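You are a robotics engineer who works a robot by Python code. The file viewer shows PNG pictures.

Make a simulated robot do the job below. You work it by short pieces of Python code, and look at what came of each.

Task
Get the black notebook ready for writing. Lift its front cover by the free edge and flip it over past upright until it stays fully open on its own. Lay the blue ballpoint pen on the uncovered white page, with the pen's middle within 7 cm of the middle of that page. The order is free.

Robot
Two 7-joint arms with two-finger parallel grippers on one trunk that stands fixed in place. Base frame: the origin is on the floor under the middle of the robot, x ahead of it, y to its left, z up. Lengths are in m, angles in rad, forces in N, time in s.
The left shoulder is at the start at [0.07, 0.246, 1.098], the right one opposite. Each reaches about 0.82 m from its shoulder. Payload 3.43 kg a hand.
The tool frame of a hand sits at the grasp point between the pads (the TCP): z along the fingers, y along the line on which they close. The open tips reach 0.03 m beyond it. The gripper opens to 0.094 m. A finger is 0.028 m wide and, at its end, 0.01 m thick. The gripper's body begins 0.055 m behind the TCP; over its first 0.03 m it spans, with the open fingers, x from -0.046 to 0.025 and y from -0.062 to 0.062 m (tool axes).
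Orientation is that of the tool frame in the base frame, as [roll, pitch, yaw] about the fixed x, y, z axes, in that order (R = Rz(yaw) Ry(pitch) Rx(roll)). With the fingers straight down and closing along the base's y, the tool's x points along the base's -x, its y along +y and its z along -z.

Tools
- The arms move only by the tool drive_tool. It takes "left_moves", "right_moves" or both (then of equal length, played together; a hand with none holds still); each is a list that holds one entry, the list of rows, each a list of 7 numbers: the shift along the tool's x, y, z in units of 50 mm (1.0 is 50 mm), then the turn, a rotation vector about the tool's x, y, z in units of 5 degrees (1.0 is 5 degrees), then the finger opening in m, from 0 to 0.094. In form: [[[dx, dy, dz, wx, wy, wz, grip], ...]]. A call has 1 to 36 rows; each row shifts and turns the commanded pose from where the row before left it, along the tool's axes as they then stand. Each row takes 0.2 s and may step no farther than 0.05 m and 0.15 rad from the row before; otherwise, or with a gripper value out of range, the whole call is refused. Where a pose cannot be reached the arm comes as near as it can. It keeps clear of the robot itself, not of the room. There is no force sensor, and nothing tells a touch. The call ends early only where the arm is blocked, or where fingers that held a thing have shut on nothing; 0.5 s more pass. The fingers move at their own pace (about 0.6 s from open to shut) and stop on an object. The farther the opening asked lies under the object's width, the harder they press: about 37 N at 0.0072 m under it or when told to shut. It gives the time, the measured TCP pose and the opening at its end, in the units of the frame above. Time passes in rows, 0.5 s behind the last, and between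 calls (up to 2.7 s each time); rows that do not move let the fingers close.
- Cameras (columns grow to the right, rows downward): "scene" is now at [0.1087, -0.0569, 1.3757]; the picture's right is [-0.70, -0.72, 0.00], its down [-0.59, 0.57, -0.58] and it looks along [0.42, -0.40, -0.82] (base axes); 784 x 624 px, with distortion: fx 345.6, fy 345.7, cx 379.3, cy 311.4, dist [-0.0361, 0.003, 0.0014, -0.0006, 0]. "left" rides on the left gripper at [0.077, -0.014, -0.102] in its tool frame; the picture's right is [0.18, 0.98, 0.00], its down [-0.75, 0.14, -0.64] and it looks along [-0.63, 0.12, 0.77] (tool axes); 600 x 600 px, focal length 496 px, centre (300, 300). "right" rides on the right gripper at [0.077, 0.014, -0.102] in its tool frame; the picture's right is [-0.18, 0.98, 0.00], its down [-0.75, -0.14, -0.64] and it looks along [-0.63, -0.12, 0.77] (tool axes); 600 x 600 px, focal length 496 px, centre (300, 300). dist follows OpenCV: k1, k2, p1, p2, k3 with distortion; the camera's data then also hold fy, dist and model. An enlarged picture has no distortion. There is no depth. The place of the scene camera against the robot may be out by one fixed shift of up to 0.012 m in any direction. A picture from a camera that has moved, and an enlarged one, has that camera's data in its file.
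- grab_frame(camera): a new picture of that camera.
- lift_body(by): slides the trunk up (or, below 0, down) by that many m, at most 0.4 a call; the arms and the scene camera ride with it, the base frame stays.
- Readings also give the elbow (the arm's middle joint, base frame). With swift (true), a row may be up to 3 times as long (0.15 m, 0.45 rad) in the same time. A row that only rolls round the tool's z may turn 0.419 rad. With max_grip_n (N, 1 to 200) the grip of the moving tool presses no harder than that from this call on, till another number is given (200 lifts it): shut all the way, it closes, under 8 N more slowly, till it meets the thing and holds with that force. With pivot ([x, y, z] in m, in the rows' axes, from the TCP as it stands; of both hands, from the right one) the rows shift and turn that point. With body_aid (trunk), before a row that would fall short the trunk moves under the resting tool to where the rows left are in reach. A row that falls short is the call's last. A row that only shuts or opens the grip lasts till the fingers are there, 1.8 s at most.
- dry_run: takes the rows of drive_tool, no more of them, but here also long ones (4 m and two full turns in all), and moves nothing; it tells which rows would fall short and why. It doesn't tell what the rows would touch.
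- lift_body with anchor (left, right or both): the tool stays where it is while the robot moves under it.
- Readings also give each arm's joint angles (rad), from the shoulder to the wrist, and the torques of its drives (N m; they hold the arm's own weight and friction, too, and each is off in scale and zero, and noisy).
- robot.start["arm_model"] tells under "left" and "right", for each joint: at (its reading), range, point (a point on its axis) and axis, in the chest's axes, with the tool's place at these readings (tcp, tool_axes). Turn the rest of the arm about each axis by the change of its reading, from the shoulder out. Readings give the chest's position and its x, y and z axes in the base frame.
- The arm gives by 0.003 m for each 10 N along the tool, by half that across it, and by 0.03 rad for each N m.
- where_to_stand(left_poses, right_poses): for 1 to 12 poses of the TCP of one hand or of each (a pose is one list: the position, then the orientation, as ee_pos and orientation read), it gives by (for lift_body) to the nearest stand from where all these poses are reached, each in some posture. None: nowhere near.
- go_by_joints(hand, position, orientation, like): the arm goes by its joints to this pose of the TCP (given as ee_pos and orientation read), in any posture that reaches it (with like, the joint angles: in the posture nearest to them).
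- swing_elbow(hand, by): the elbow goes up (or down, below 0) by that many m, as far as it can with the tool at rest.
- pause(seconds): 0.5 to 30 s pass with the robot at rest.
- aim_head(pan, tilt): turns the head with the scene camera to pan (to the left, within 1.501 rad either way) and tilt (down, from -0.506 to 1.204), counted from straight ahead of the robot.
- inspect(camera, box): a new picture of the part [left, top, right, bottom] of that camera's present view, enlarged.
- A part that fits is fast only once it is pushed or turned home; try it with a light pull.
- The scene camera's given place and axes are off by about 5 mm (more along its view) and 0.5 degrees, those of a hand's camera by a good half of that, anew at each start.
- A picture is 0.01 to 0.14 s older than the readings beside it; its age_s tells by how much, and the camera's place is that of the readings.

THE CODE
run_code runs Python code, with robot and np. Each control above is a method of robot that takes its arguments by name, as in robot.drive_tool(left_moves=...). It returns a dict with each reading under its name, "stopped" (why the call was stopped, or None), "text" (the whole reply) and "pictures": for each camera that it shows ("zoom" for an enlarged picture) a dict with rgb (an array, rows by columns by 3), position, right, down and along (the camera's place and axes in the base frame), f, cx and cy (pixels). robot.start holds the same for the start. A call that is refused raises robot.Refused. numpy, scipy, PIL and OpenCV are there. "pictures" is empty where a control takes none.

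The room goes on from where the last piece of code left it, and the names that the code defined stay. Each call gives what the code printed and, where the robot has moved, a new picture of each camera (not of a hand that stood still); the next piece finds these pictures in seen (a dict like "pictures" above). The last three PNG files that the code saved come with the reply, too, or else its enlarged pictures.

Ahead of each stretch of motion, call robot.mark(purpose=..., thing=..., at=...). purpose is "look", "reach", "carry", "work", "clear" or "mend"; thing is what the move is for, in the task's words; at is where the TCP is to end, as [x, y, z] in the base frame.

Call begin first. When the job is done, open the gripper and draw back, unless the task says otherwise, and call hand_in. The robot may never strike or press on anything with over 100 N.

Request:
begin()

```text
The code runs in /workdir/runs/start0.
time_s: 0.0
left_ee_pos: [0.4163, -0.0754, 0.9469]
left_orientation: [3.141, -0.001, -3.14]
left_finger_gap: 0.0938
left_joint angles: [1.997, 0.086, 1.272, 1.618, 1.536, 1.566, -2.19]
left_joint torques: [13.93, 1.49, 7.78, -2.39, -0.03, 0.06, -0.13]
left_elbow: [0.3348, 0.243, 1.2113]
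right_ee_pos: [0.3361, -0.3956, 1.013]
right_orientation: [-3.141, 0.001, 3.14]
right_finger_gap: 0.0939
right_joint angles: [2.96, -0.309, -0.658, 2.258, 0.744, -1.138, -0.585]
right_joint torques: [7.18, -0.67, -1.8, -6.76, -0.06, -0.09, 0.11]
right_elbow: [0.1431, -0.1756, 1.3695]
trunk travel left (down, up): [-0.678, 0.162]
chest position: [0.0002, -0.0004, 1.0992]
chest axes: [[1.0, 0.0002, -0.0001], [-0.0002, 1.0, 0.0001], [0.0001, -0.0001, 1.0]]
head pan, tilt: [-0.77, 0.953]
at 0 s; pictures: scene, right, left
```

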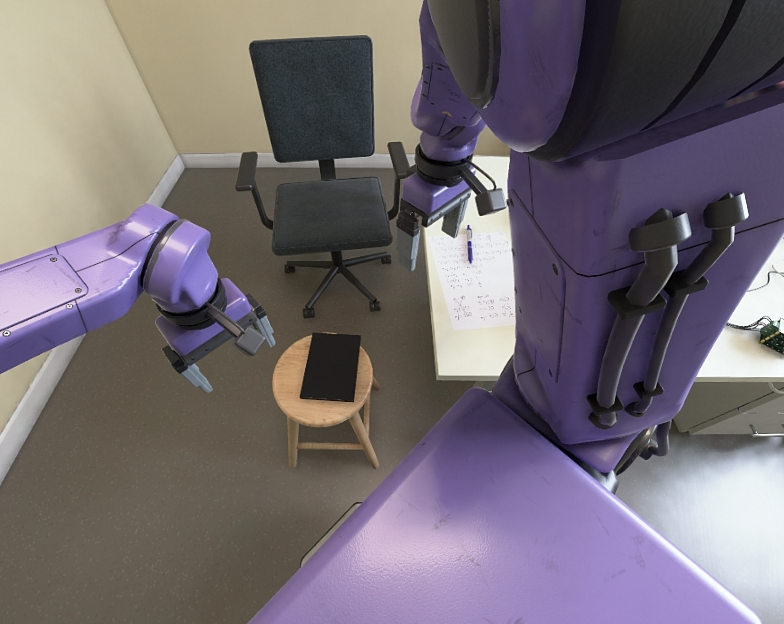

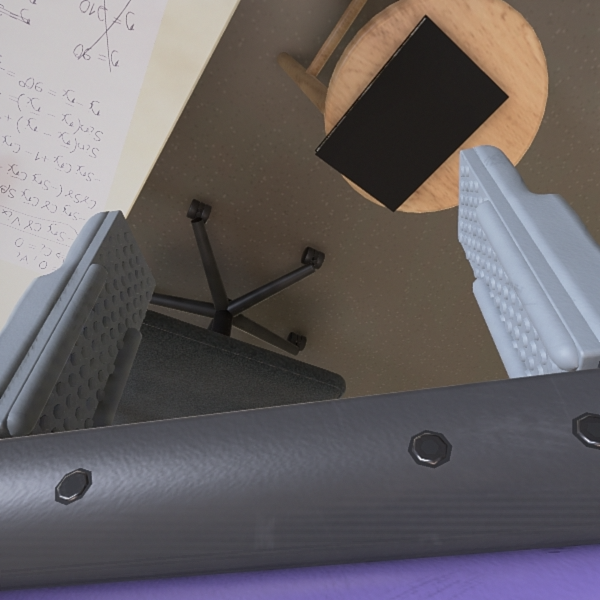

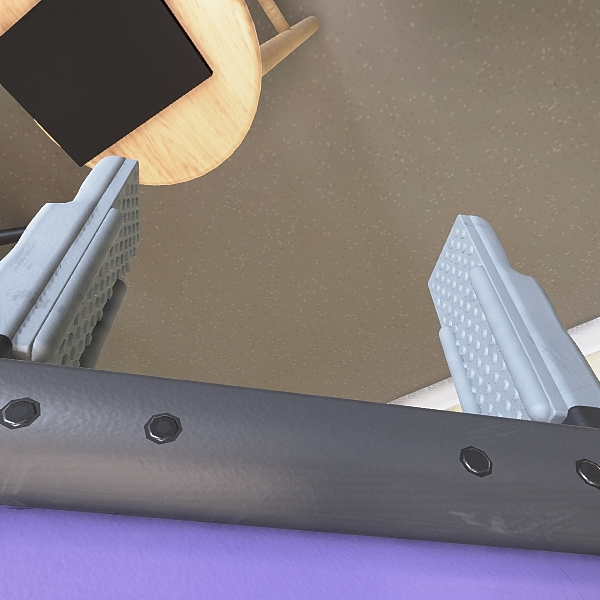

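```python
import json
print(robot.start.keys())
for k,p in robot.start['pictures'].items():
    print(k,{a:(b if a!='rgb' else b.shape) for a,b in p.items()})
print(robot.start['arm_model'])
print(robot.start['text'])
r1=robot.inspect(camera='scene',box=[265,310,395,440])
r2=robot.inspect(camera='right',box=[300,0,560,260])
r3=robot.inspect(camera='left',box=[0,0,280,280])
for r in (r1,r2,r3):
    print(r['text']); print({a:(b if a!='rgb' else b.shape) for a,b in r['pictures']['zoom'].items()})
```

```text
dict_keys(['stopped', 'text', 'time_s', 'left_ee_pos', 'left_orientation', 'left_finger_gap', 'left_joint angles', 'left_joint torques', 'left_elbow', 'right_ee_pos', 'right_orientation', 'right_finger_gap', 'right_joint angles', 'right_joint torques', 'right_elbow', 'trunk travel left (down, up)', 'chest position', 'chest axes', 'head pan, tilt', 'pictures', 'arm_model'])
scene {'position': array([ 0.1087, -0.0569,  1.3757]), 'right': array([-0.6961, -0.7179,  0.    ]), 'down': array([-0.5852,  0.5674, -0.5794]), 'along': array([ 0.4159, -0.4033, -0.8151]), 'f': 345.6, 'cx': 379.3, 'cy': 311.4, 'fy': 345.7, 'dist': array([-0.0361,  0.003 ,  0.0014, -0.0006,  0.    ]), 'model': 'radial', 'age_s': 0.121, 'rgb': (624, 784, 3)}
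right {'position': array([ 0.2592, -0.3793,  1.1152]), 'right': array([0.1843, 0.9828, 0.0012]), 'down': array([ 0.7532, -0.1421,  0.6424]), 'along': array([ 0.6315, -0.1175, -0.7664]), 'f': 496.0, 'cx': 300.0, 'cy': 300.0, 'age_s': 0.119, 'rgb': (600, 600, 3)}
left {'position': array([ 0.3406, -0.0895,  1.0498]), 'right': array([-0.1859,  0.9826,  0.0028]), 'down': array([0.7532, 0.1406, 0.6426]), 'along': array([ 0.6309,  0.1215, -0.7663]), 'f': 496.0, 'cx': 300.0, 'cy': 300.0, 'age_s': 0.103, 'rgb': (600, 600, 3)}
{'left': {'at': [1.99666, 0.085, 1.27182, 1.61757, 1.53537, 1.56556, -2.19039], 'range': [[-1.15192, 2.96706], [-0.40143, 2.56563], [-2.56563, 2.56563], [0.03491, 2.51327], [-2.86234, 2.86234], [-2.86234, 2.86234], [-3.00197, 3.00197]], 'point': [[0.0699, 0.1772, 0.0001], [0.0699, 0.2464, 0.0001], [0.1487, 0.2538, 0.0358], [0.3384, 0.2428, 0.1123], [0.3819, 0.1417, 0.097], [0.4167, -0.0755, 0.0393], [0.4167, -0.0755, -0.0157]], 'axis': [[0.0, -1.0, 0.0001], [-0.4132, 0.0001, 0.9106], [-0.9074, -0.085, -0.4117], [0.3721, 0.2934, -0.8806], [-0.153, 0.9551, 0.2536], [0.7043, 0.5036, 0.5003], [-0.0005, 0.0004, 1.0]], 'slides': [False, False, False, False, False, False, False], 'tcp': [0.4168, -0.0756, -0.1507], 'tool_axes': [[-1.0, -0.0008, -0.0005], [-0.0008, 1.0, -0.0004], [0.0005, -0.0004, -1.0]]}, 'right': {'at': [2.96008, -0.30857, -0.65869, 2.25915, 0.74386, -1.13813, -0.58486], 'range': [[-1.15192, 2.96706], [-0.40143, 2.56563], [-2.56563, 2.56563], [0.03491, 2.51327], [-2.86234, 2.86234], [-2.86234, 2.86234], [-3.00197, 3.00197]], 'point': [[0.0699, -0.177, 0.0001], [0.0699, -0.2462, 0.0001], [0.0848, -0.2198, 0.0815], [0.1437, -0.1755, 0.2726], [0.2183, -0.2484, 0.2345], [0.336, -0.3947, 0.1062], [0.336, -0.3947, 0.0512]], 'axis': [[0.0, -1.0, 0.0001],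 [0.9836, 0.0, -0.1804], [0.1719, 0.3038, 0.9371], [0.5588, 0.7534, -0.3467], [0.5174, -0.6434, -0.5642], [-0.4773, -0.7222, -0.5006], [0.0009, 0.0, -1.0]], 'slides': [False, False, False, False, False, False, False], 'tcp': [0.3361, -0.3947, -0.0838], 'tool_axes': [[-1.0, -0.0005, -0.0009], [-0.0005, 1.0, 0.0], [0.0009, 0.0, -1.0]]}}
time_s: 0.0
left_ee_pos: [0.4163, -0.0754, 0.9469]
left_orientation: [3.141, -0.001, -3.14]
left_finger_gap: 0.0938
left_joint angles: [1.997, 0.086, 1.272, 1.618, 1.536, 1.566, -2.19]
left_joint torques: [13.93, 1.49, 7.78, -2.39, -0.03, 0.06, -0.13]
left_elbow: [0.3348, 0.243, 1.2113]
right_ee_pos: [0.3361, -0.3956, 1.013]
right_orientation: [-3.141, 0.001, 3.14]
right_finger_gap: 0.0939
right_joint angles: [2.96, -0.309, -0.658, 2.258, 0.744, -1.138, -0.585]
right_joint torques: [7.18, -0.67, -1.8, -6.76, -0.06, -0.09, 0.11]
right_elbow: [0.1431, -0.1756, 1.3695]
trunk travel left (down, up): [-0.678, 0.162]
chest position: [0.0002, -0.0004, 1.0992]
chest axes: [[1.0, 0.0002, -0.0001], [-0.0002, 1.0, 0.0001], [0.0001, -0.0001, 1.0]]
head pan, tilt: [-0.77, 0.953]
4.81 times; it has an f, cx and cy of its own
{'position': array([ 0.1087, -0.0569,  1.3757]), 'right': array([-0.6961, -0.7179,  0.    ]), 'down': array([-0.5852,  0.5674, -0.5794]), 'along': array([ 0.4159, -0.4033, -0.8151]), 'f': 1663.5, 'cx': 631.0, 'cy': 6.9, 'age_s': 0.121, 'rgb': (630, 784, 3)}
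2.31 times; it has an f, cx and cy of its own
{'position': array([ 0.2592, -0.3793,  1.1152]), 'right': array([0.1843, 0.9828, 0.0012]), 'down': array([ 0.7532, -0.1421,  0.6424]), 'along': array([ 0.6315, -0.1175, -0.7664]), 'f': 1144.7, 'cx': 0.0, 'cy': 692.3, 'age_s': 0.119, 'rgb': (600, 600, 3)}
2.14 times; it has an f, cx and cy of its own
{'position': array([ 0.3406, -0.0895,  1.0498]), 'right': array([-0.1859,  0.9826,  0.0028]), 'down': array([0.7532, 0.1406, 0.6426]), 'along': array([ 0.6309,  0.1215, -0.7663]), 'f': 1062.9, 'cx': 642.9, 'cy': 642.9, 'age_s': 0.103, 'rgb': (600, 600, 3)}
at 0 s; pictures: 002_zoom.png, 003_zoom.png, 004_zoom.png
```

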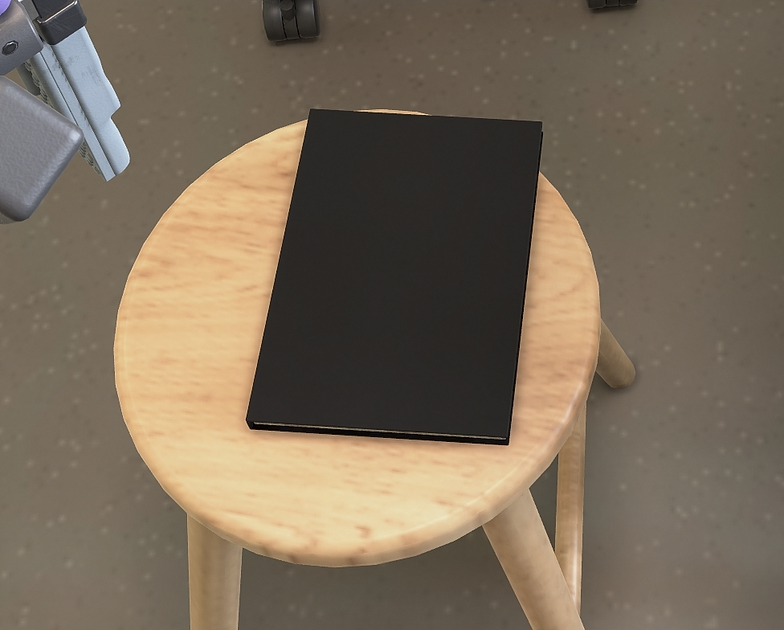

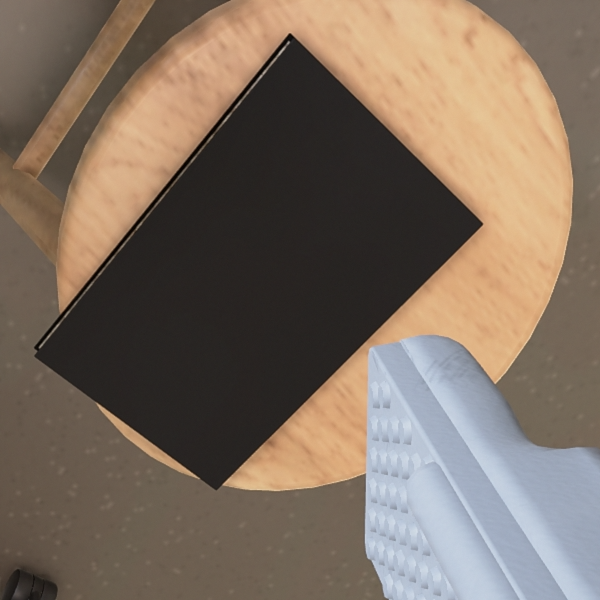

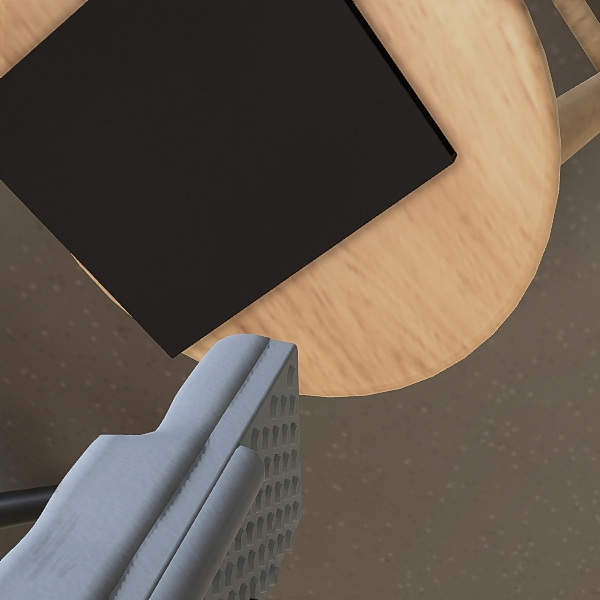

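```python
from PIL import Image
import cv2
from scipy.spatial.transform import Rotation as Rot
def ray(p,u,v):
    if 'dist' in p:
        K=np.array([[p['f'],0,p['cx']],[0,p.get('fy',p['f']),p['cy']],[0,0,1]])
        x,y=cv2.undistortPoints(np.array([[[u,v]]],float),K,np.array(p['dist']))[0,0]
    else:
        x=(u-p['cx'])/p['f']; y=(v-p['cy'])/p['f']
    d=p['right']*x+p['down']*y+p['along']
    return np.array(p['position']),d/np.linalg.norm(d)
def tri(obs):
    A=np.zeros((3,3));b=np.zeros(3);rs=[]
    for p,u,v in obs:
        o,d=ray(p,u,v);M=np.eye(3)-np.outer(d,d);A+=M;b+=M@o;rs.append((o,M))
    X=np.linalg.solve(A,b)
    return X,[round(float(np.linalg.norm(M@(X-o))),4) for o,M in rs]
def onz(p,u,v,z):
    o,d=ray(p,u,v);return o+d*(z-o[2])/d[2]
def proj(p,X):
    d=np.array(X)-p['position'];x=d@p['right']/(d@p['along']);y=d@p['down']/(d@p['along'])
    if 'dist' in p:
        k1,k2,p1,p2,k3=p['dist'];r2=x*x+y*y;s=1+k1*r2+k2*r2*r2+k3*r2**3
        x,y=x*s+2*p1*x*y+p2*(r2+2*x*x),y*s+p1*(r2+2*y*y)+2*p2*x*y
    return np.array([p['cx']+p['f']*x,p['cy']+p.get('fy',p['f'])*y])
np.set_printoptions(precision=4,suppress=True)
S,Rr,L=[r['pictures']['zoom'] for r in (r1,r2,r3)]
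print('nl',tri([(S,247,421),(Rr,483,224),(L,453,162)]))
print('fl',tri([(S,310,109),(Rr,217,490),(L,173,358)]))
print('nr',tri([(S,509,438),(Rr,292,41)]))
print('fr',tri([(S,542,122),(Rr,35,355)]))
print('nl',tri([(Rr,483,224),(L,453,162)]))
print('fl',tri([(Rr,217,490),(L,173,358)]))
def gam(im,g=0.5): return (255*(im/255.)**g).astype(np.uint8)
a=robot.inspect(camera='scene',box=[295,370,365,420])['pictures']['zoom']
b=robot.inspect(camera='right',box=[305,90,385,170])['pictures']['zoom']
c=robot.inspect(camera='scene',box=[420,200,530,300])['pictures']['zoom']
Image.fromarray(gam(a['rgb'])).save('a.png');Image.fromarray(gam(b['rgb'])).save('b.png');Image.fromarray(c['rgb']).save('c.png')
```

```text
nl (array([ 0.5192, -0.1521,  0.4583]), [0.0034, 0.0036, 0.0038])
fl (array([ 0.6624, -0.3082,  0.4561]), [0.0035, 0.0031, 0.0027])
nr (array([ 0.4086, -0.2527,  0.4497]), [0.0025, 0.0025])
fr (array([ 0.5536, -0.4108,  0.446 ]), [0.0034, 0.0034])
nl (array([ 0.5169, -0.1542,  0.4628]), [0.0031, 0.0031])
fl (array([ 0.6597, -0.3093,  0.4588]), [0.0021, 0.0021])
at 0 s; pictures: a.png, b.png, c.png
```

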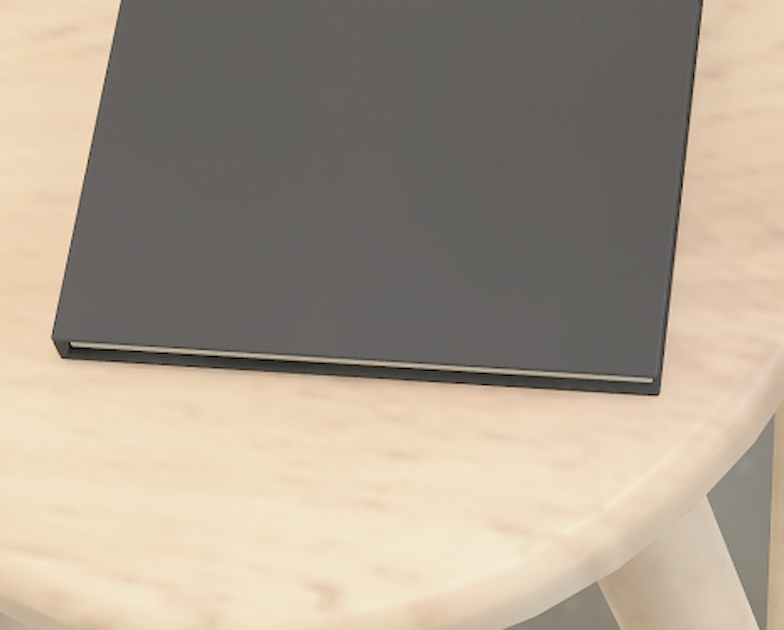

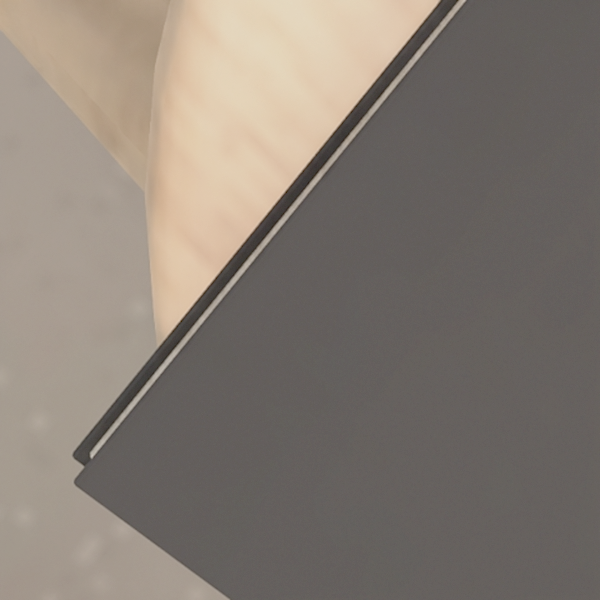

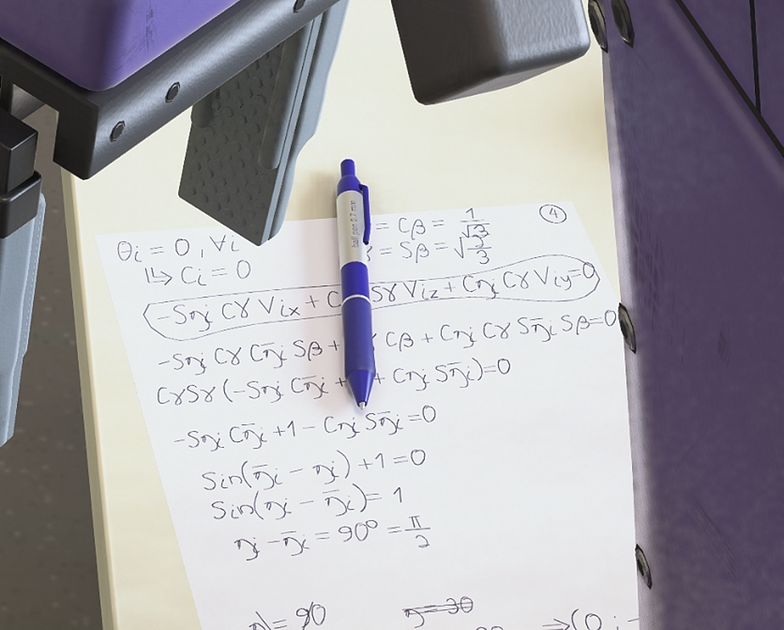

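```python
penS=c
d1=robot.inspect(camera='scene',box=[430,260,520,335])['pictures']['zoom']
d2=robot.inspect(camera='right',box=[0,0,260,260])['pictures']['zoom']
d3=robot.inspect(camera='scene',box=[370,300,530,440])['pictures']['zoom']
```

```text
at 0 s; pictures: 008_zoom.png, 009_zoom.png, 010_zoom.png
```

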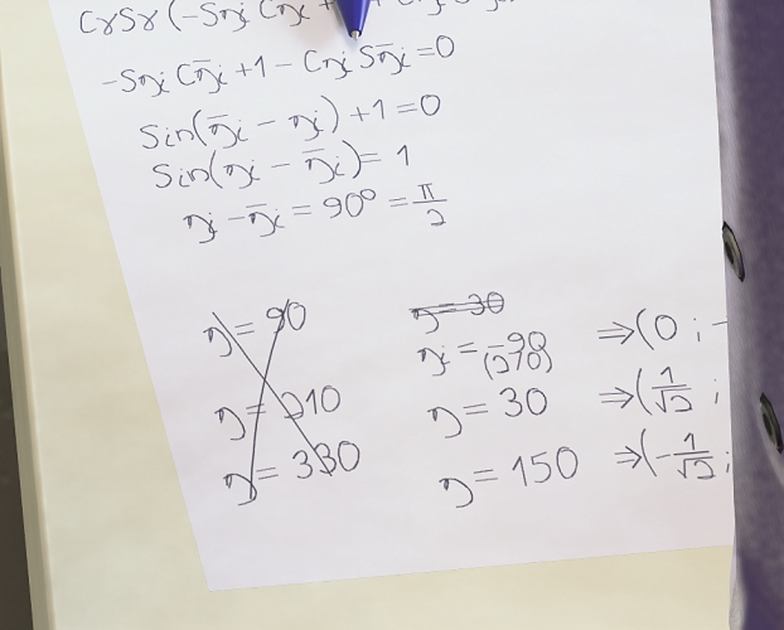

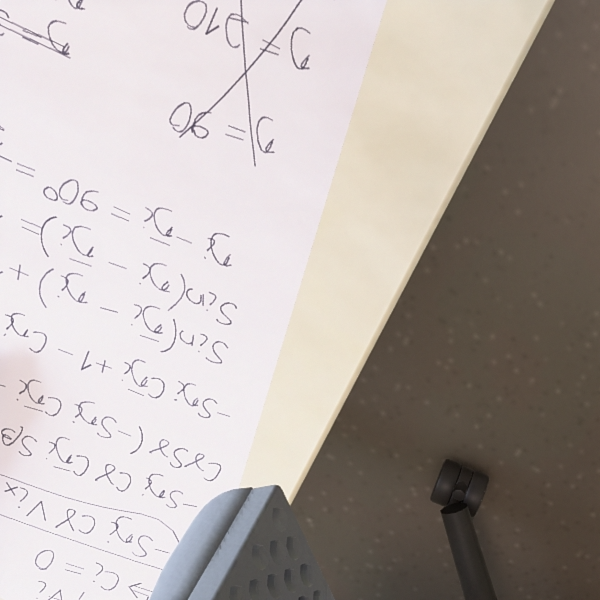

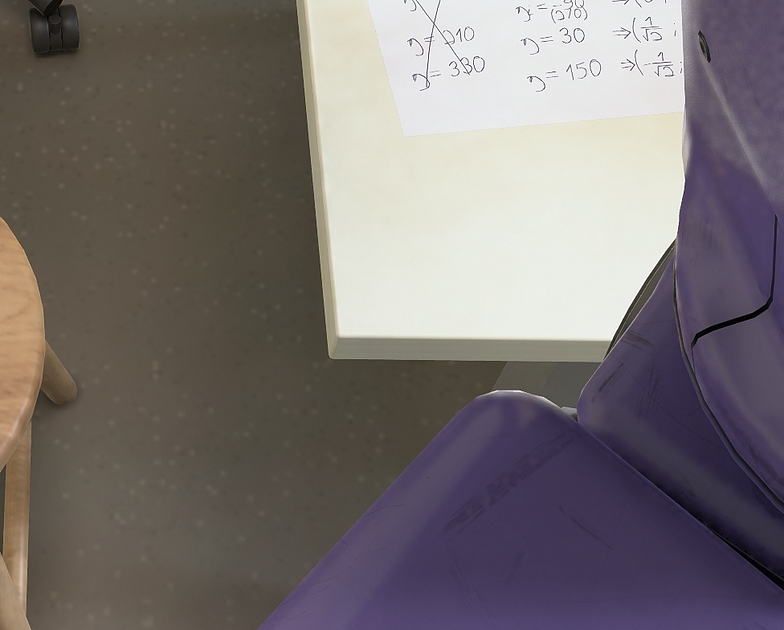

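```python
print(tri([(d1,265,378),(d2,246,72)]))
print(tri([(d1,213,313),(d2,255,165)]))
print(tri([(d1,103,83),(d2,229,416)]))
zd=tri([(d1,265,378),(d2,246,72)])[0][2]
print('corner',onz(d3,337,337,zd),onz(d3,304,0,zd),onz(d3,600,341,zd))
print('edge R',onz(d2,543,0,zd),onz(d2,290,495,zd))
print('pen',onz(penS,362,409,zd+.005),onz(penS,348,160,zd+.005))
AM=robot.start['arm_model']
def fk(hand,q,chest):
    m=AM[hand];Rm=np.eye(3);t=np.zeros(3);pts=[];axs=[]
    for i in range(7):
        p=np.array(m['point'][i]);a=np.array(m['axis'][i]);a=a/np.linalg.norm(a)
        pts.append(Rm@p+t+chest);axs.append(Rm@a)
        Ri=Rot.from_rotvec(a*(q[i]-m['at'][i])).as_matrix()
        t=t+Rm@(p-Ri@p);Rm=Rm@Ri
    return Rm@np.array(m['tcp'])+t+chest,Rm@np.array(m['tool_axes']).T,np.array(pts),np.array(axs)
for h in('left','right'):
    P,Rm,pts,axs=fk(h,np.zeros(7),np.array([0,0,1.099]))
    print(h,P,Rm,pts,axs,sep='\n')
```

```text
(array([ 0.3138, -0.52  ,  0.7393]), [0.0041, 0.0041])
(array([ 0.3396, -0.5306,  0.7345]), [0.0041, 0.0041])
(array([ 0.4231, -0.584 ,  0.7218]), [0.0038, 0.0038])
corner [ 0.2384 -0.3474  0.7393] [ 0.3735 -0.4808  0.7393] [ 0.1552 -0.4304  0.7393]
edge R [ 0.3086 -0.4313  0.7393] [ 0.4464 -0.5671  0.7393]
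pen [ 0.3749 -0.6325  0.7443] [ 0.4701 -0.748   0.7443]
left
[0.07   0.2463 0.2851]
[[-1.      0.0001  0.0001]
 [ 0.0001  1.     -0.    ]
 [-0.0001 -0.     -1.    ]]
[[0.0699 0.1772 1.0991]
 [0.0699 0.2464 1.0991]
 [0.0699 0.2464 1.0123]
 [0.0402 0.2464 0.8096]
 [0.0699 0.2464 0.7025]
 [0.0699 0.2464 0.4751]
 [0.07   0.2464 0.4201]]
[[ 0.     -1.      0.0001]
 [ 1.      0.      0.0001]
 [-0.0001  0.      1.    ]
 [ 0.      1.     -0.0001]
 [-0.0001  0.0001  1.    ]
 [-0.0001 -0.8659  0.5002]
 [-0.0001  0.      1.    ]]
right
[ 0.07   -0.2463  0.2852]
[[-1.     -0.0001  0.0003]
 [-0.0001  1.     -0.0002]
 [-0.0003 -0.0002 -1.    ]]
[[ 0.0699 -0.177   1.0991]
 [ 0.0699 -0.2462  1.0991]
 [ 0.0699 -0.2462  1.0123]
 [ 0.0403 -0.2462  0.8096]
 [ 0.07   -0.2462  0.7026]
 [ 0.0701 -0.2462  0.4752]
 [ 0.07   -0.2463  0.4202]]
[[ 0.     -1.      0.0001]
 [-1.      0.     -0.0001]
 [ 0.0001 -0.0001 -1.    ]
 [-0.0001  1.     -0.0001]
 [ 0.0001 -0.0001 -1.    ]
 [ 0.0002 -0.866  -0.5   ]
 [ 0.0003 -0.0002 -1.    ]]
at 0 s; pictures: none, as the robot has not moved
```

```python
f1=robot.inspect(camera='right',box=[0,190,200,390])['pictures']['zoom']
f2=robot.inspect(camera='right',box=[420,130,600,310])['pictures']['zoom']
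def pose(r,h='right'):
    return np.array(r[h+'_ee_pos']),Rot.from_euler('xyz',r[h+'_orientation']).as_matrix()
def totool(p,r,h='right'):
    P,Rm=pose(r,h);q=dict(p)
    q['position']=Rm.T@(p['position']-P)
    for k in('right','down','along'):q[k]=Rm.T@p[k]
    return q
F1=totool(f1,robot.start);F2=totool(f2,robot.start)
print({k:v for k,v in F1.items() if k!='rgb'})
for x in(-.014,-.007,0,.007,.014):
    print(x,proj(F1,[x,-.047,.03]),proj(F2,[x,.047,.03]))
```

```text
{'position': array([ 0.0768,  0.0161, -0.1023]), 'right': array([-0.1827,  0.9831, -0.0016]), 'down': array([-0.7541, -0.1413, -0.6416]), 'along': array([-0.6309, -0.116 ,  0.7671]), 'f': 1488.1, 'cx': 900.0, 'cy': 330.0, 'age_s': 0.119}
-0.014 [490.8964 263.1155] [ 98.0453 345.6652]
-0.007 [467.9491 212.7077] [ 98.6059 281.3053]
0 [443.713  159.4688] [ 99.2002 213.0613]
0.007 [418.0763 103.1535] [ 99.8315 140.5707]
0.014 [390.9142  43.487 ] [100.5034  63.4244]
at 0 s; pictures: 011_zoom.png, 012_zoom.png
```

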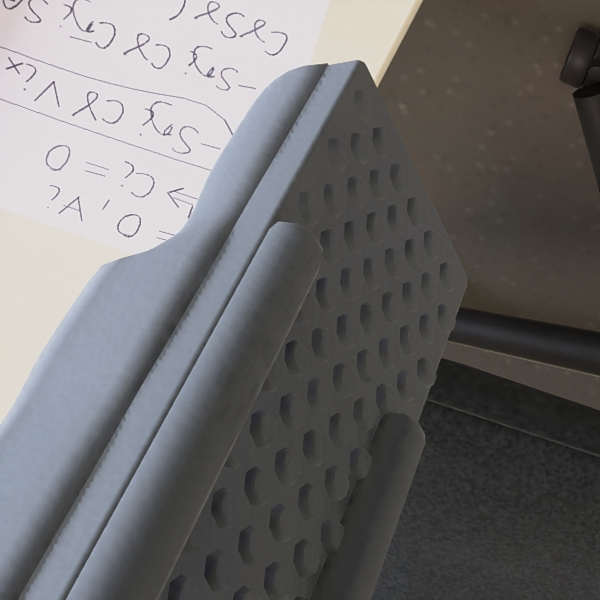

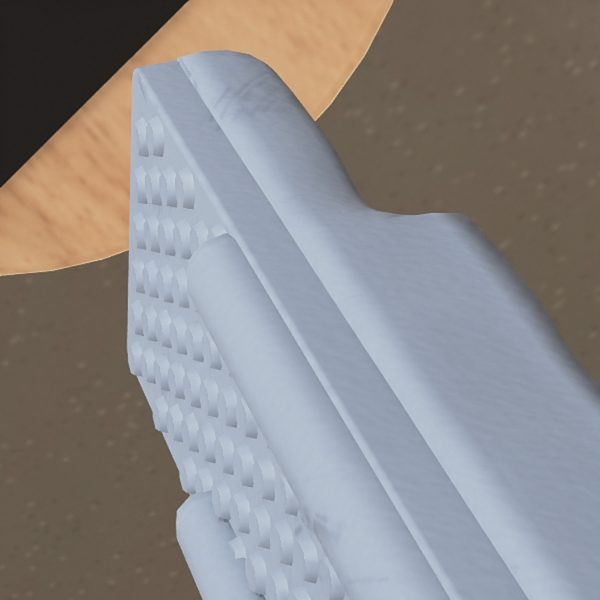

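```python
Z=np.array([0,0,1.])
zc=0.456
cs={}
for n,ob in dict(nl=[(S,247,421),(Rr,483,224),(L,453,162)],fl=[(S,310,109),(Rr,217,490),(L,173,358)],nr=[(S,509,436),(Rr,292,41)],fr=[(S,542,122),(Rr,35,355)]).items():
    pp=np.array([onz(p,u_,v_,zc) for p,u_,v_ in ob]);cs[n]=pp;print(n,pp.tolist())
NL,FL,NR,FR=[cs[k][:2].mean(0) for k in('nl','fl','nr','fr')]
V=(FL-NL+FR-NR);V/=np.linalg.norm(V);U=np.cross(Z,V)
print(U,V,np.linalg.norm(FL-NL),np.linalg.norm(FR-NR),np.linalg.norm(NR-NL),np.linalg.norm(FR-FL))
def Rtool(al):
    a=np.radians(al);z=np.sin(a)*U-np.cos(a)*Z;x=-V
    return np.array([x,np.cross(z,x),z]).T
G=0.034
TIP=np.array([0,-(G/2+0.0022),0.03])
def arcpose(phi,al,rad,vv):
    f=np.radians(phi);tip=NL+V*vv+rad*(-np.cos(f)*U+np.sin(f)*Z)
    Rm=Rtool(al);return tip-Rm@TIP,Rm
def aslist(P,Rm):return [float(x) for x in list(P)+list(Rot.from_matrix(Rm).as_euler('xyz'))]
for vv in(0.05,0.08,0.105):
    ps=[arcpose(0,42,.146,vv),arcpose(45,35,.135,vv),arcpose(90,15,.13,vv),arcpose(130,5,.13,vv),(np.array([.42,-.69,.765]),Rtool(0)),((NL+FR)/2+Z*.03,Rtool(0))]
    print(vv,[p[0] for p in ps])
    print(robot.where_to_stand(right_poses=[aslist(*p) for p in ps])['text'])
```

```text
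nl [[0.5218094341493178, -0.1492565706119489, 0.45599999999999996], [0.5162461120845033, -0.15160767908811681, 0.45599999999999996], [0.5221497570593157, -0.15556893508275502, 0.45599999999999996]]
fl [[0.6647468037972445, -0.30550607451153894, 0.45599999999999996], [0.658845204235333, -0.3089202910838105, 0.45599999999999996], [0.6635996735405214, -0.3110179205018341, 0.45599999999999996]]
nr [[0.4100037082505029, -0.2516884288942261, 0.45599999999999996], [0.40481385280251686, -0.2546067275041016, 0.45599999999999996]]
fr [[0.5524796687384932, -0.4070956829485658, 0.45599999999999996], [0.5455972735263876, -0.4107396799817467, 0.45599999999999996]]
[ 0.7396  0.673  -0.    ] [ 0.673  -0.7396  0.    ] 0.21204496665877257 0.2105309818830225 0.151688047860118 0.15184882703286146
0.05 [array([ 0.4404, -0.2896,  0.4911]), array([ 0.481 , -0.2527,  0.587 ]), array([ 0.5607, -0.1802,  0.6199]), array([ 0.6267, -0.1201,  0.5871]), array([ 0.42 , -0.69 ,  0.765]), array([ 0.534 , -0.2797,  0.486 ])]
by: -0.2
0.08 [array([ 0.4606, -0.3118,  0.4911]), array([ 0.5012, -0.2748,  0.587 ]), array([ 0.5808, -0.2023,  0.6199]), array([ 0.6469, -0.1423,  0.5871]), array([ 0.42 , -0.69 ,  0.765]), array([ 0.534 , -0.2797,  0.486 ])]
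by: -0.2
0.105 [array([ 0.4774, -0.3303,  0.4911]), array([ 0.518 , -0.2933,  0.587 ]), array([ 0.5977, -0.2208,  0.6199]), array([ 0.6637, -0.1607,  0.5871]), array([ 0.42 , -0.69 ,  0.765]), array([ 0.534 , -0.2797,  0.486 ])]
by: -0.3
at 0 s; pictures: scene
```

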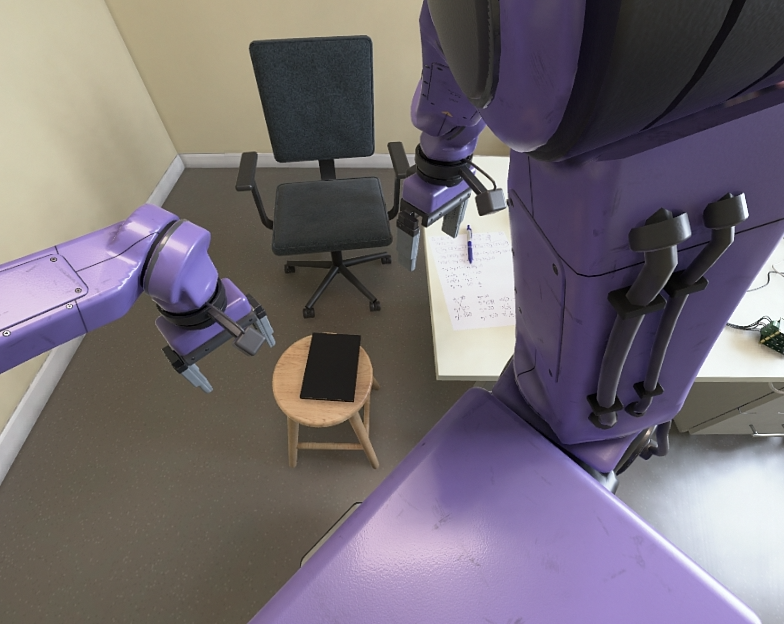

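```python
from scipy.spatial.transform import Slerp
from scipy.interpolate import CubicSpline, PchipInterpolator
def rows_from(P,Rm,poses):
    rows=[]
    for Pn,Rn,g in poses:
        rows.append([float(x) for x in list(Rm.T@(Pn-P)/0.05)+list(np.degrees(Rot.from_matrix(Rm.T@Rn).as_rotvec())/5)+[g]])
        P,Rm=Pn,Rn
    return rows
def path(keys,step=0.03,rstep=0.10,n=None,ease=True):
    Ps=np.array([k[0] for k in keys]);Rs=Rot.from_matrix([k[1] for k in keys]);gs=[k[2] for k in keys]
    d=[max(np.linalg.norm(Ps[i+1]-Ps[i])/step,(Rs[i].inv()*Rs[i+1]).magnitude()/rstep,1e-3) for i in range(len(keys)-1)]
    s=np.r_[0,np.cumsum(d)]
    if n is None:n=int(np.ceil(s[-1]))
    t=np.arange(1,n+1)/n
    if ease:t=0.5*t+0.5*(3*t*t-2*t**3)
    t=np.clip(t*s[-1],0,s[-1])
    f=PchipInterpolator(s,Ps);sl=Slerp(s,Rs)
    return [(f(x),sl(x).as_matrix(),float(np.clip(np.interp(x,s,gs),0,0.094))) for x in t]
def ik(hand,q,chest,P,Rm):
    q=np.array(q,float);rg=np.array(AM[hand]['range'])
    for it in range(60):
        p,R_,pts,axs=fk(hand,q,chest)
        e=np.r_[P-p,Rot.from_matrix(Rm@R_.T).as_rotvec()*0.3]
        if np.linalg.norm(e)<1e-4:break
        J=np.vstack([np.cross(axs,p-pts).T,axs.T*0.3])
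        q=np.clip(q+J.T@np.linalg.solve(J@J.T+1e-4*np.eye(6),e),rg[:,0],rg[:,1])
    return q,np.linalg.norm(e)
DC=np.array([0.238,-0.348,0.737]);DA=np.array([0.712,-0.702,0]);DB=np.array([-0.702,-0.712,0])
def ddesk(X):
    d=X-DC;a=min(d@DA,0);b=min(d@DB,0);z=max(d[2],0)+min(d[2]+0.035,0)
    return np.sqrt(a*a+b*b+z*z)
def segs(hand,q,chest):
    p,R_,pts,axs=fk(hand,q,chest)
    ln=lambda a,b:np.linspace(a,b,12)
    return dict(up=ln(pts[1],pts[3]),fore=np.vstack([ln(pts[3],pts[4]),ln(pts[4],pts[5])]),hand=ln(pts[5],p),cam=np.array([p+R_@np.array([.077,0,-.102])]))
def report(q,chest,ql):
    s=segs('right',q,chest);sl=np.vstack(list(segs('left',ql,chest).values()))
    return {k:(round(min(ddesk(x) for x in v),3),round(float(np.linalg.norm(v[:,None]-sl[None],axis=2).min()),3)) for k,v in s.items()}
dz=-0.23;chest=np.array([0,0,1.099+dz])
P0,R0=pose(robot.start);vv=0.07
pre=arcpose(0,40,.17,vv);pre=(pre[0]+Z*0.03,pre[1])
keys=[(P0+Z*dz,R0,.094),(np.array([.44,-.32,.77]),Rtool(0),.06),(np.array([.45,-.315,.62]),Rtool(20),G),(*pre,G),(*arcpose(0,40,.146,vv),G),(*arcpose(45,35,.135,vv),G),(*arcpose(90,15,.13,vv),G),(*arcpose(135,5,.13,vv),G)]
pl=path(keys,step=.035,ease=False)
q=robot.start['right_joint angles']
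for P,Rm,g in pl:
    q,e=ik('right',q,chest,P,Rm);print(P,q.round(2),round(e,4),{k:(float(a),b) for k,(a,b) in report(q,chest,robot.start['left_joint angles']).items()})
print(robot.dry_run(right_moves=[rows_from(P0+Z*dz,R0,pl)])['text'])
```

```text
[ 0.3546 -0.3818  0.7828] [ 2.92 -0.34 -0.62  2.22  0.8  -1.15 -0.45] 0.0 {'up': (0.232, 0.313), 'fore': (0.243, 0.293), 'hand': (0.074, 0.307), 'cam': (0.148, 0.312)}
[ 0.3719 -0.3689  0.7823] [ 2.89 -0.37 -0.59  2.19  0.85 -1.18 -0.32] 0.0 {'up': (0.232, 0.309), 'fore': (0.248, 0.277), 'hand': (0.091, 0.295), 'cam': (0.152, 0.289)}
[ 0.3877 -0.3571  0.7815] [ 2.85 -0.39 -0.56  2.15  0.9  -1.2  -0.19] 0.0 {'up': (0.232, 0.305), 'fore': (0.254, 0.262), 'hand': (0.108, 0.283), 'cam': (0.159, 0.268)}
[ 0.4019 -0.3466  0.7802] [ 2.83 -0.4  -0.54  2.11  0.92 -1.21 -0.05] 0.0001 {'up': (0.232, 0.302), 'fore': (0.26, 0.25), 'hand': (0.124, 0.272), 'cam': (0.169, 0.249)}
[ 0.4142 -0.3376  0.7786] [ 2.81 -0.4  -0.51  2.08  0.93 -1.22  0.09] 0.0001 {'up': (0.232, 0.3), 'fore': (0.266, 0.241), 'hand': (0.138, 0.262), 'cam': (0.181, 0.233)}
[ 0.4246 -0.3302  0.7765] [ 2.79 -0.4  -0.49  2.05  0.93 -1.22  0.22] 0.0001 {'up': (0.232, 0.297), 'fore': (0.271, 0.233), 'hand': (0.149, 0.255), 'cam': (0.192, 0.219)}
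[ 0.4327 -0.3245  0.7741] [ 2.78 -0.4  -0.48  2.02  0.94 -1.22  0.34] 0.0001 {'up': (0.232, 0.295), 'fore': (0.274, 0.226), 'hand': (0.158, 0.25), 'cam': (0.202, 0.204)}
[ 0.4385 -0.3208  0.7712] [ 2.76 -0.4  -0.47  2.01  0.94 -1.21  0.45] 0.0001 {'up': (0.232, 0.294), 'fore': (0.275, 0.222), 'hand': (0.164, 0.246), 'cam': (0.211, 0.193)}
[ 0.4423 -0.3188  0.762 ] [ 2.76 -0.38 -0.46  2.03  0.98 -1.16  0.43] 0.0 {'up': (0.232, 0.294), 'fore': (0.265, 0.224), 'hand': (0.166, 0.245), 'cam': (0.207, 0.193)}
[ 0.4455 -0.3172  0.7314] [ 2.72 -0.31 -0.43  2.07  1.03 -1.02  0.29] 0.0 {'up': (0.232, 0.295), 'fore': (0.232, 0.226), 'hand': (0.166, 0.244), 'cam': (0.185, 0.197)}
[ 0.4481 -0.3159  0.6885] [ 2.66 -0.2  -0.4   2.11  1.1  -0.84  0.09] 0.0 {'up': (0.232, 0.294), 'fore': (0.189, 0.23), 'hand': (0.156, 0.244), 'cam': (0.161, 0.202)}
[ 0.4497 -0.3152  0.6447] [ 2.58 -0.05 -0.35  2.12  1.18 -0.65 -0.15] 0.0 {'up': (0.232, 0.296), 'fore': (0.147, 0.244), 'hand': (0.138, 0.251), 'cam': (0.147, 0.207)}
[ 0.4497 -0.3151  0.6103] [ 2.52  0.14 -0.3   2.13  1.27 -0.5  -0.43] 0.0 {'up': (0.232, 0.304), 'fore': (0.113, 0.271), 'hand': (0.113, 0.26), 'cam': (0.138, 0.214)}
[ 0.4459 -0.3165  0.5813] [ 2.48  0.4  -0.25  2.13  1.37 -0.36 -0.78] 0.0 {'up': (0.226, 0.316), 'fore': (0.082, 0.302), 'hand': (0.082, 0.273), 'cam': (0.129, 0.228)}
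[ 0.4405 -0.3184  0.5538] [ 2.44  0.69 -0.2   2.11  1.48 -0.24 -1.16] 0.0 {'up': (0.212, 0.323), 'fore': (0.046, 0.318), 'hand': (0.059, 0.289), 'cam': (0.128, 0.247)}
[ 0.4371 -0.3197  0.5266] [ 2.36  0.94 -0.13  2.06  1.55 -0.21 -1.45] 0.0 {'up': (0.191, 0.323), 'fore': (0.01, 0.335), 'hand': (0.049, 0.306), 'cam': (0.139, 0.268)}
[ 0.4493 -0.3085  0.4951] [ 2.14  1.02  0.08  1.97  1.7  -0.17 -1.69] 0.0 {'up': (0.168, 0.323), 'fore': (0.0, 0.33), 'hand': (0.082, 0.313), 'cam': (0.173, 0.273)}
[ 0.464  -0.2952  0.5017] [ 2.12  0.95  0.12  1.96  1.84 -0.15 -1.76] 0.0 {'up': (0.172, 0.323), 'fore': (0.021, 0.311), 'hand': (0.093, 0.297), 'cam': (0.182, 0.253)}
[ 0.4754 -0.2848  0.5388] [ 2.26  0.92  0.1   2.02  1.86 -0.03 -1.76] 0.0 {'up': (0.186, 0.323), 'fore': (0.052, 0.29), 'hand': (0.097, 0.269), 'cam': (0.175, 0.221)}
[ 0.4877 -0.2736  0.577 ] [ 2.38  0.91  0.13  2.05  1.86  0.12 -1.77] 0.0 {'up': (0.195, 0.323), 'fore': (0.084, 0.273), 'hand': (0.118, 0.245), 'cam': (0.178, 0.192)}
[ 0.5043 -0.2585  0.5949] [ 2.37  0.84  0.21  2.01  1.89  0.24 -1.77] 0.0001 {'up': (0.201, 0.323), 'fore': (0.122, 0.251), 'hand': (0.152, 0.226), 'cam': (0.202, 0.167)}
[ 0.5262 -0.2385  0.6076] [ 2.32  0.73  0.33  1.92  1.95  0.41 -1.79] 0.0 {'up': (0.204, 0.321), 'fore': (0.166, 0.225), 'hand': (0.201, 0.208), 'cam': (0.24, 0.14)}
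[ 0.5508 -0.2162  0.6167] [ 2.25  0.61  0.44  1.79  2.01  0.59 -1.85] 0.0 {'up': (0.205, 0.313), 'fore': (0.205, 0.204), 'hand': (0.254, 0.197), 'cam': (0.282, 0.122)}
[ 0.575  -0.1941  0.6199] [ 2.17  0.48  0.52  1.62  2.06  0.76 -1.92] 0.0 {'up': (0.204, 0.299), 'fore': (0.237, 0.195), 'hand': (0.305, 0.194), 'cam': (0.324, 0.118)}
[ 0.5984 -0.1728  0.6146] [ 2.08  0.37  0.57  1.45  2.09  0.87 -1.97] 0.0001 {'up': (0.2, 0.279), 'fore': (0.247, 0.188), 'hand': (0.346, 0.197), 'cam': (0.361, 0.127)}
[ 0.6222 -0.1512  0.6005] [ 1.96  0.25  0.6   1.24  2.11  0.99 -2.05] 0.0001 {'up': (0.192, 0.244), 'fore': (0.242, 0.177), 'hand': (0.386, 0.208), 'cam': (0.399, 0.147)}
[ 0.6463 -0.1292  0.5795] [ 1.81  0.11  0.62  0.95  2.13  1.14 -2.15] 0.0 {'up': (0.183, 0.196), 'fore': (0.229, 0.158), 'hand': (0.427, 0.227), 'cam': (0.438, 0.175)}
every row is in reach
at 0 s; pictures: scene
```

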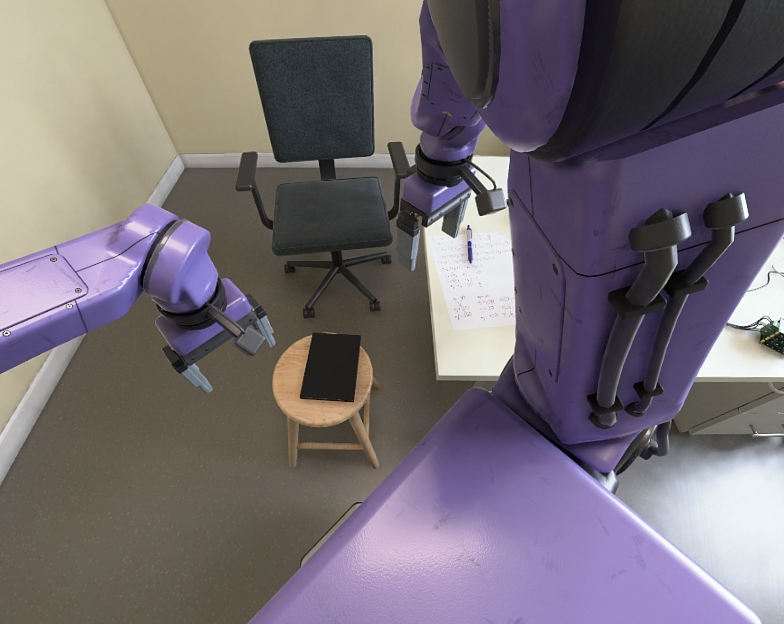

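```python
def sim(pl,q,chest,ql,show=True):
    out=[]
    for P,Rm,g in pl:
        q,e=ik('right',q,chest,P,Rm);rp=report(q,chest,ql)
        out.append((min(v[0] for v in rp.values()),min(v[1] for v in rp.values()),e))
        if show:print(P.round(3),q.round(2),'el',fk('right',q,chest)[2][3].round(2),round(e,3),'desk',[float(v[0]) for v in rp.values()],'L',[v[1] for v in rp.values()])
    out=np.array(out);return out[:,0].min(),out[:,1].min(),out[:,2].max()
for dz in(-.15,-.19,-.23):
  for al in(25,30,35):
   for vv in(.04,.07,.105):
    chest=np.array([0,0,1.099+dz])
    pre=arcpose(0,al,.162,vv);pre=(pre[0]+Z*0.03,pre[1])
    keys=[(P0+Z*dz,R0,.094),(pre[0]+U*.06+Z*.22,Rtool(al),.06),(*pre,G),(*arcpose(0,al,.146,vv),G),(*arcpose(45,al,.135,vv),G),(*arcpose(90,20,.13,vv),G),(*arcpose(130,12,.13,vv),G)]
    pl=path(keys,step=.035,ease=False)
    print(dz,al,vv,sim(pl,robot.start['right_joint angles'],chest,robot.start['left_joint angles'],show=(dz,al,vv)==(-.19,30,.07)))
r=robot.dry_run(right_moves=[rows_from(P0+Z*dz,R0,pl)]);print({k:v for k,v in r.items() if k!='pictures'})
```

```text
-0.15 25 0.04 (np.float64(0.099), np.float64(0.058), np.float64(0.00014027303324870154))
-0.15 25 0.07 (np.float64(0.097), np.float64(0.067), np.float64(7.820023671288316e-05))
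-0.15 25 0.105 (np.float64(0.093), np.float64(0.091), np.float64(8.161739474540284e-05))
-0.15 30 0.04 (np.float64(0.083), np.float64(0.058), np.float64(0.00013488386565458198))
-0.15 30 0.07 (np.float64(0.079), np.float64(0.067), np.float64(8.901697423408947e-05))
-0.15 30 0.105 (np.float64(0.074), np.float64(0.091), np.float64(7.262269693129922e-05))
-0.15 35 0.04 (np.float64(0.065), np.float64(0.058), np.float64(0.00012342167544265154))
-0.15 35 0.07 (np.float64(0.059), np.float64(0.068), np.float64(5.950883395034793e-05))
-0.15 35 0.105 (np.float64(0.055), np.float64(0.092), np.float64(5.832905110645773e-05))
-0.19 25 0.04 (np.float64(0.099), np.float64(0.056), np.float64(9.459981231102256e-05))
-0.19 25 0.07 (np.float64(0.097), np.float64(0.065), np.float64(9.428103070818076e-05))
-0.19 25 0.105 (np.float64(0.094), np.float64(0.086), np.float64(9.75319004035292e-05))
-0.19 30 0.04 (np.float64(0.083), np.float64(0.056), np.float64(9.203556139359654e-05))
[ 0.364 -0.373  0.822] [ 2.93 -0.3  -0.6   2.21  0.83 -1.16 -0.47] el [ 0.15 -0.18  1.18] 0.0 desk [0.257, 0.281, 0.11, 0.186] L [0.315, 0.296, 0.3, 0.307]
[ 0.389 -0.352  0.819] [ 2.9  -0.29 -0.55  2.16  0.9  -1.17 -0.36] el [ 0.16 -0.18  1.18] 0.0 desk [0.257, 0.283, 0.131, 0.187] L [0.313, 0.281, 0.279, 0.282]
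[ 0.412 -0.334  0.814] [ 2.87 -0.28 -0.5   2.13  0.97 -1.16 -0.27] el [ 0.17 -0.18  1.17] 0.0 desk [0.257, 0.284, 0.153, 0.191] L [0.311, 0.269, 0.259, 0.259]
[ 0.432 -0.318  0.808] [ 2.84 -0.27 -0.46  2.09  1.03 -1.14 -0.2 ] el [ 0.18 -0.18  1.17] 0.0 desk [0.257, 0.282, 0.173, 0.196] L [0.309, 0.258, 0.243, 0.239]
[ 0.449 -0.304  0.8  ] [ 2.81 -0.25 -0.43  2.07  1.09 -1.1  -0.14] el [ 0.19 -0.19  1.17] 0.0 desk [0.257, 0.279, 0.191, 0.201] L [0.307, 0.249, 0.231, 0.223]
[ 0.464 -0.292  0.79 ] [ 2.78 -0.23 -0.4   2.06  1.15 -1.05 -0.11] el [ 0.2  -0.19  1.17] 0.0 desk [0.257, 0.273, 0.206, 0.206] L [0.305, 0.241, 0.222, 0.209]
[ 0.476 -0.283  0.78 ] [ 2.75 -0.21 -0.37  2.05  1.2  -1.   -0.09] el [ 0.2  -0.2   1.16] 0.0 desk [0.257, 0.264, 0.215, 0.21] L [0.303, 0.236, 0.215, 0.196]
[ 0.484 -0.276  0.768] [ 2.73 -0.18 -0.35  2.06  1.27 -0.93 -0.1 ] el [ 0.21 -0.2   1.16] 0.0 desk [0.257, 0.252, 0.218, 0.212] L [0.303, 0.233, 0.212, 0.185]
[ 0.49  -0.271  0.756] [ 2.7  -0.14 -0.33  2.08  1.33 -0.86 -0.13] el [ 0.22 -0.22  1.16] 0.0 desk [0.257, 0.238, 0.215, 0.212] L [0.303, 0.232, 0.209, 0.177]
[ 0.492 -0.27   0.743] [ 2.69 -0.09 -0.31  2.1   1.41 -0.79 -0.19] el [ 0.22 -0.23  1.16] 0.0 desk [0.257, 0.221, 0.206, 0.209] L [0.304, 0.236, 0.209, 0.173]
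[ 0.49  -0.272  0.725] [ 2.65 -0.05 -0.3   2.11  1.45 -0.74 -0.27] el [ 0.23 -0.24  1.15] 0.0 desk [0.257, 0.204, 0.194, 0.199] L [0.302, 0.237, 0.212, 0.175]
[ 0.483 -0.278  0.698] [ 2.59  0.01 -0.29  2.12  1.51 -0.68 -0.41] el [ 0.25 -0.26  1.14] 0.0 desk [0.257, 0.179, 0.173, 0.182] L [0.301, 0.244, 0.221, 0.181]
[ 0.474 -0.286  0.664] [ 2.51  0.09 -0.28  2.12  1.59 -0.62 -0.6 ] el [ 0.26 -0.28  1.12] 0.0 desk [0.257, 0.147, 0.146, 0.164] L [0.299, 0.255, 0.236, 0.191]
[ 0.465 -0.295  0.626] [ 2.41  0.18 -0.27  2.1   1.7  -0.58 -0.81] el [ 0.28 -0.3   1.1 ] 0.0 desk [0.257, 0.115, 0.115, 0.15] L [0.296, 0.269, 0.254, 0.206]
[ 0.456 -0.303  0.587] [ 2.3   0.26 -0.25  2.07  1.82 -0.56 -1.01] el [ 0.3  -0.33  1.07] 0.0 desk [0.252, 0.091, 0.091, 0.141] L [0.293, 0.281, 0.274, 0.227]
[ 0.449 -0.308  0.55 ] [ 2.18  0.31 -0.23  2.01  1.93 -0.57 -1.15] el [ 0.31 -0.34  1.04] 0.0 desk [0.244, 0.081, 0.082, 0.145] L [0.288, 0.287, 0.293, 0.249]
[ 0.448 -0.31   0.516] [ 2.06  0.33 -0.19  1.94  2.01 -0.59 -1.23] el [ 0.32 -0.35  1.01] 0.0 desk [0.232, 0.079, 0.083, 0.161] L [0.281, 0.289, 0.307, 0.268]
[ 0.461 -0.298  0.492] [ 1.96  0.32 -0.13  1.85  2.05 -0.57 -1.25] el [ 0.33 -0.34  0.99] 0.0 desk [0.221, 0.095, 0.107, 0.19] L [0.27, 0.278, 0.305, 0.272]
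[ 0.472 -0.288  0.516] [ 2.04  0.29 -0.13  1.88  2.   -0.53 -1.18] el [ 0.33 -0.33  1.01] 0.0 desk [0.231, 0.108, 0.114, 0.188] L [0.273, 0.272, 0.286, 0.248]
[ 0.483 -0.278  0.555] [ 2.17  0.27 -0.13  1.94  1.88 -0.48 -1.06] el [ 0.32 -0.33  1.04] 0.0 desk [0.244, 0.124, 0.126, 0.184] L [0.281, 0.266, 0.263, 0.215]
[ 0.496 -0.266  0.586] [ 2.26  0.23 -0.12  1.96  1.75 -0.45 -0.9 ] el [ 0.31 -0.32  1.06] 0.0 desk [0.251, 0.145, 0.145, 0.195] L [0.285, 0.253, 0.244, 0.188]
[ 0.516 -0.248  0.602] [ 2.28  0.12 -0.1   1.91  1.54 -0.43 -0.58] el [ 0.31 -0.28  1.07] 0.0 desk [0.255, 0.183, 0.183, 0.224] L [0.266, 0.223, 0.223, 0.162]
[ 0.541 -0.225  0.614] [ 2.27 -0.05 -0.12  1.81  1.38 -0.49 -0.22] el [ 0.31 -0.24  1.07] 0.0 desk [0.257, 0.229, 0.229, 0.263] L [0.229, 0.179, 0.206, 0.138]
[ 0.567 -0.202  0.621] [ 2.23 -0.2  -0.16  1.69  1.28 -0.6   0.08] el [ 0.31 -0.19  1.06] 0.0 desk [0.257, 0.274, 0.275, 0.303] L [0.192, 0.137, 0.196, 0.125]
[ 0.59  -0.18   0.618] [ 2.15 -0.31 -0.21  1.54  1.21 -0.69  0.32] el [ 0.32 -0.16  1.04] 0.0 desk [0.257, 0.31, 0.315, 0.34] L [0.161, 0.104, 0.194, 0.128]
[ 0.614 -0.159  0.607] [ 2.04 -0.38 -0.28  1.35  1.15 -0.79  0.54] el [ 0.33 -0.15  1.01] 0.0 desk [0.255, 0.335, 0.354, 0.376] L [0.131, 0.078, 0.199, 0.143]
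[ 0.637 -0.138  0.589] [ 1.9  -0.4  -0.34  1.12  1.07 -0.88  0.76] el [ 0.34 -0.14  0.97] 0.0 desk [0.248, 0.325, 0.392, 0.413] L [0.108, 0.065, 0.211, 0.169]
-0.19 30 0.07 (np.float64(0.079), np.float64(0.065), np.float64(9.941404440626864e-05))
-0.19 30 0.105 (np.float64(0.074), np.float64(0.086), np.float64(9.784335674657963e-05))
-0.19 35 0.04 (np.float64(0.064), np.float64(0.056), np.float64(9.524939771166914e-05))
-0.19 35 0.07 (np.float64(0.059), np.float64(0.065), np.float64(7.25829845904241e-05))
-0.19 35 0.105 (np.float64(0.055), np.float64(0.087), np.float64(6.227329071638681e-05))
-0.23 25 0.04 (np.float64(0.086), np.float64(0.058), np.float64(9.744102219171272e-05))
-0.23 25 0.07 (np.float64(0.086), np.float64(0.065), np.float64(9.519922468891624e-05))
-0.23 25 0.105 (np.float64(0.085), np.float64(0.082), np.float64(8.106928459629035e-05))
-0.23 30 0.04 (np.float64(0.082), np.float64(0.058), np.float64(9.554346357762985e-05))
-0.23 30 0.07 (np.float64(0.078), np.float64(0.065), np.float64(9.979371823430563e-05))
-0.23 30 0.105 (np.float64(0.075), np.float64(0.083), np.float64(9.041729782955743e-05))
-0.23 35 0.04 (np.float64(0.064), np.float64(0.058), np.float64(9.758102734804288e-05))
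-0.23 35 0.07 (np.float64(0.059), np.float64(0.065), np.float64(9.112030896158987e-05))
-0.23 35 0.105 (np.float64(0.055), np.float64(0.084), np.float64(6.167233272087482e-05))
{'stopped': None, 'text': 'every row is in reach', 'every row is in reach': ''}
at 0 s; pictures: scene
```

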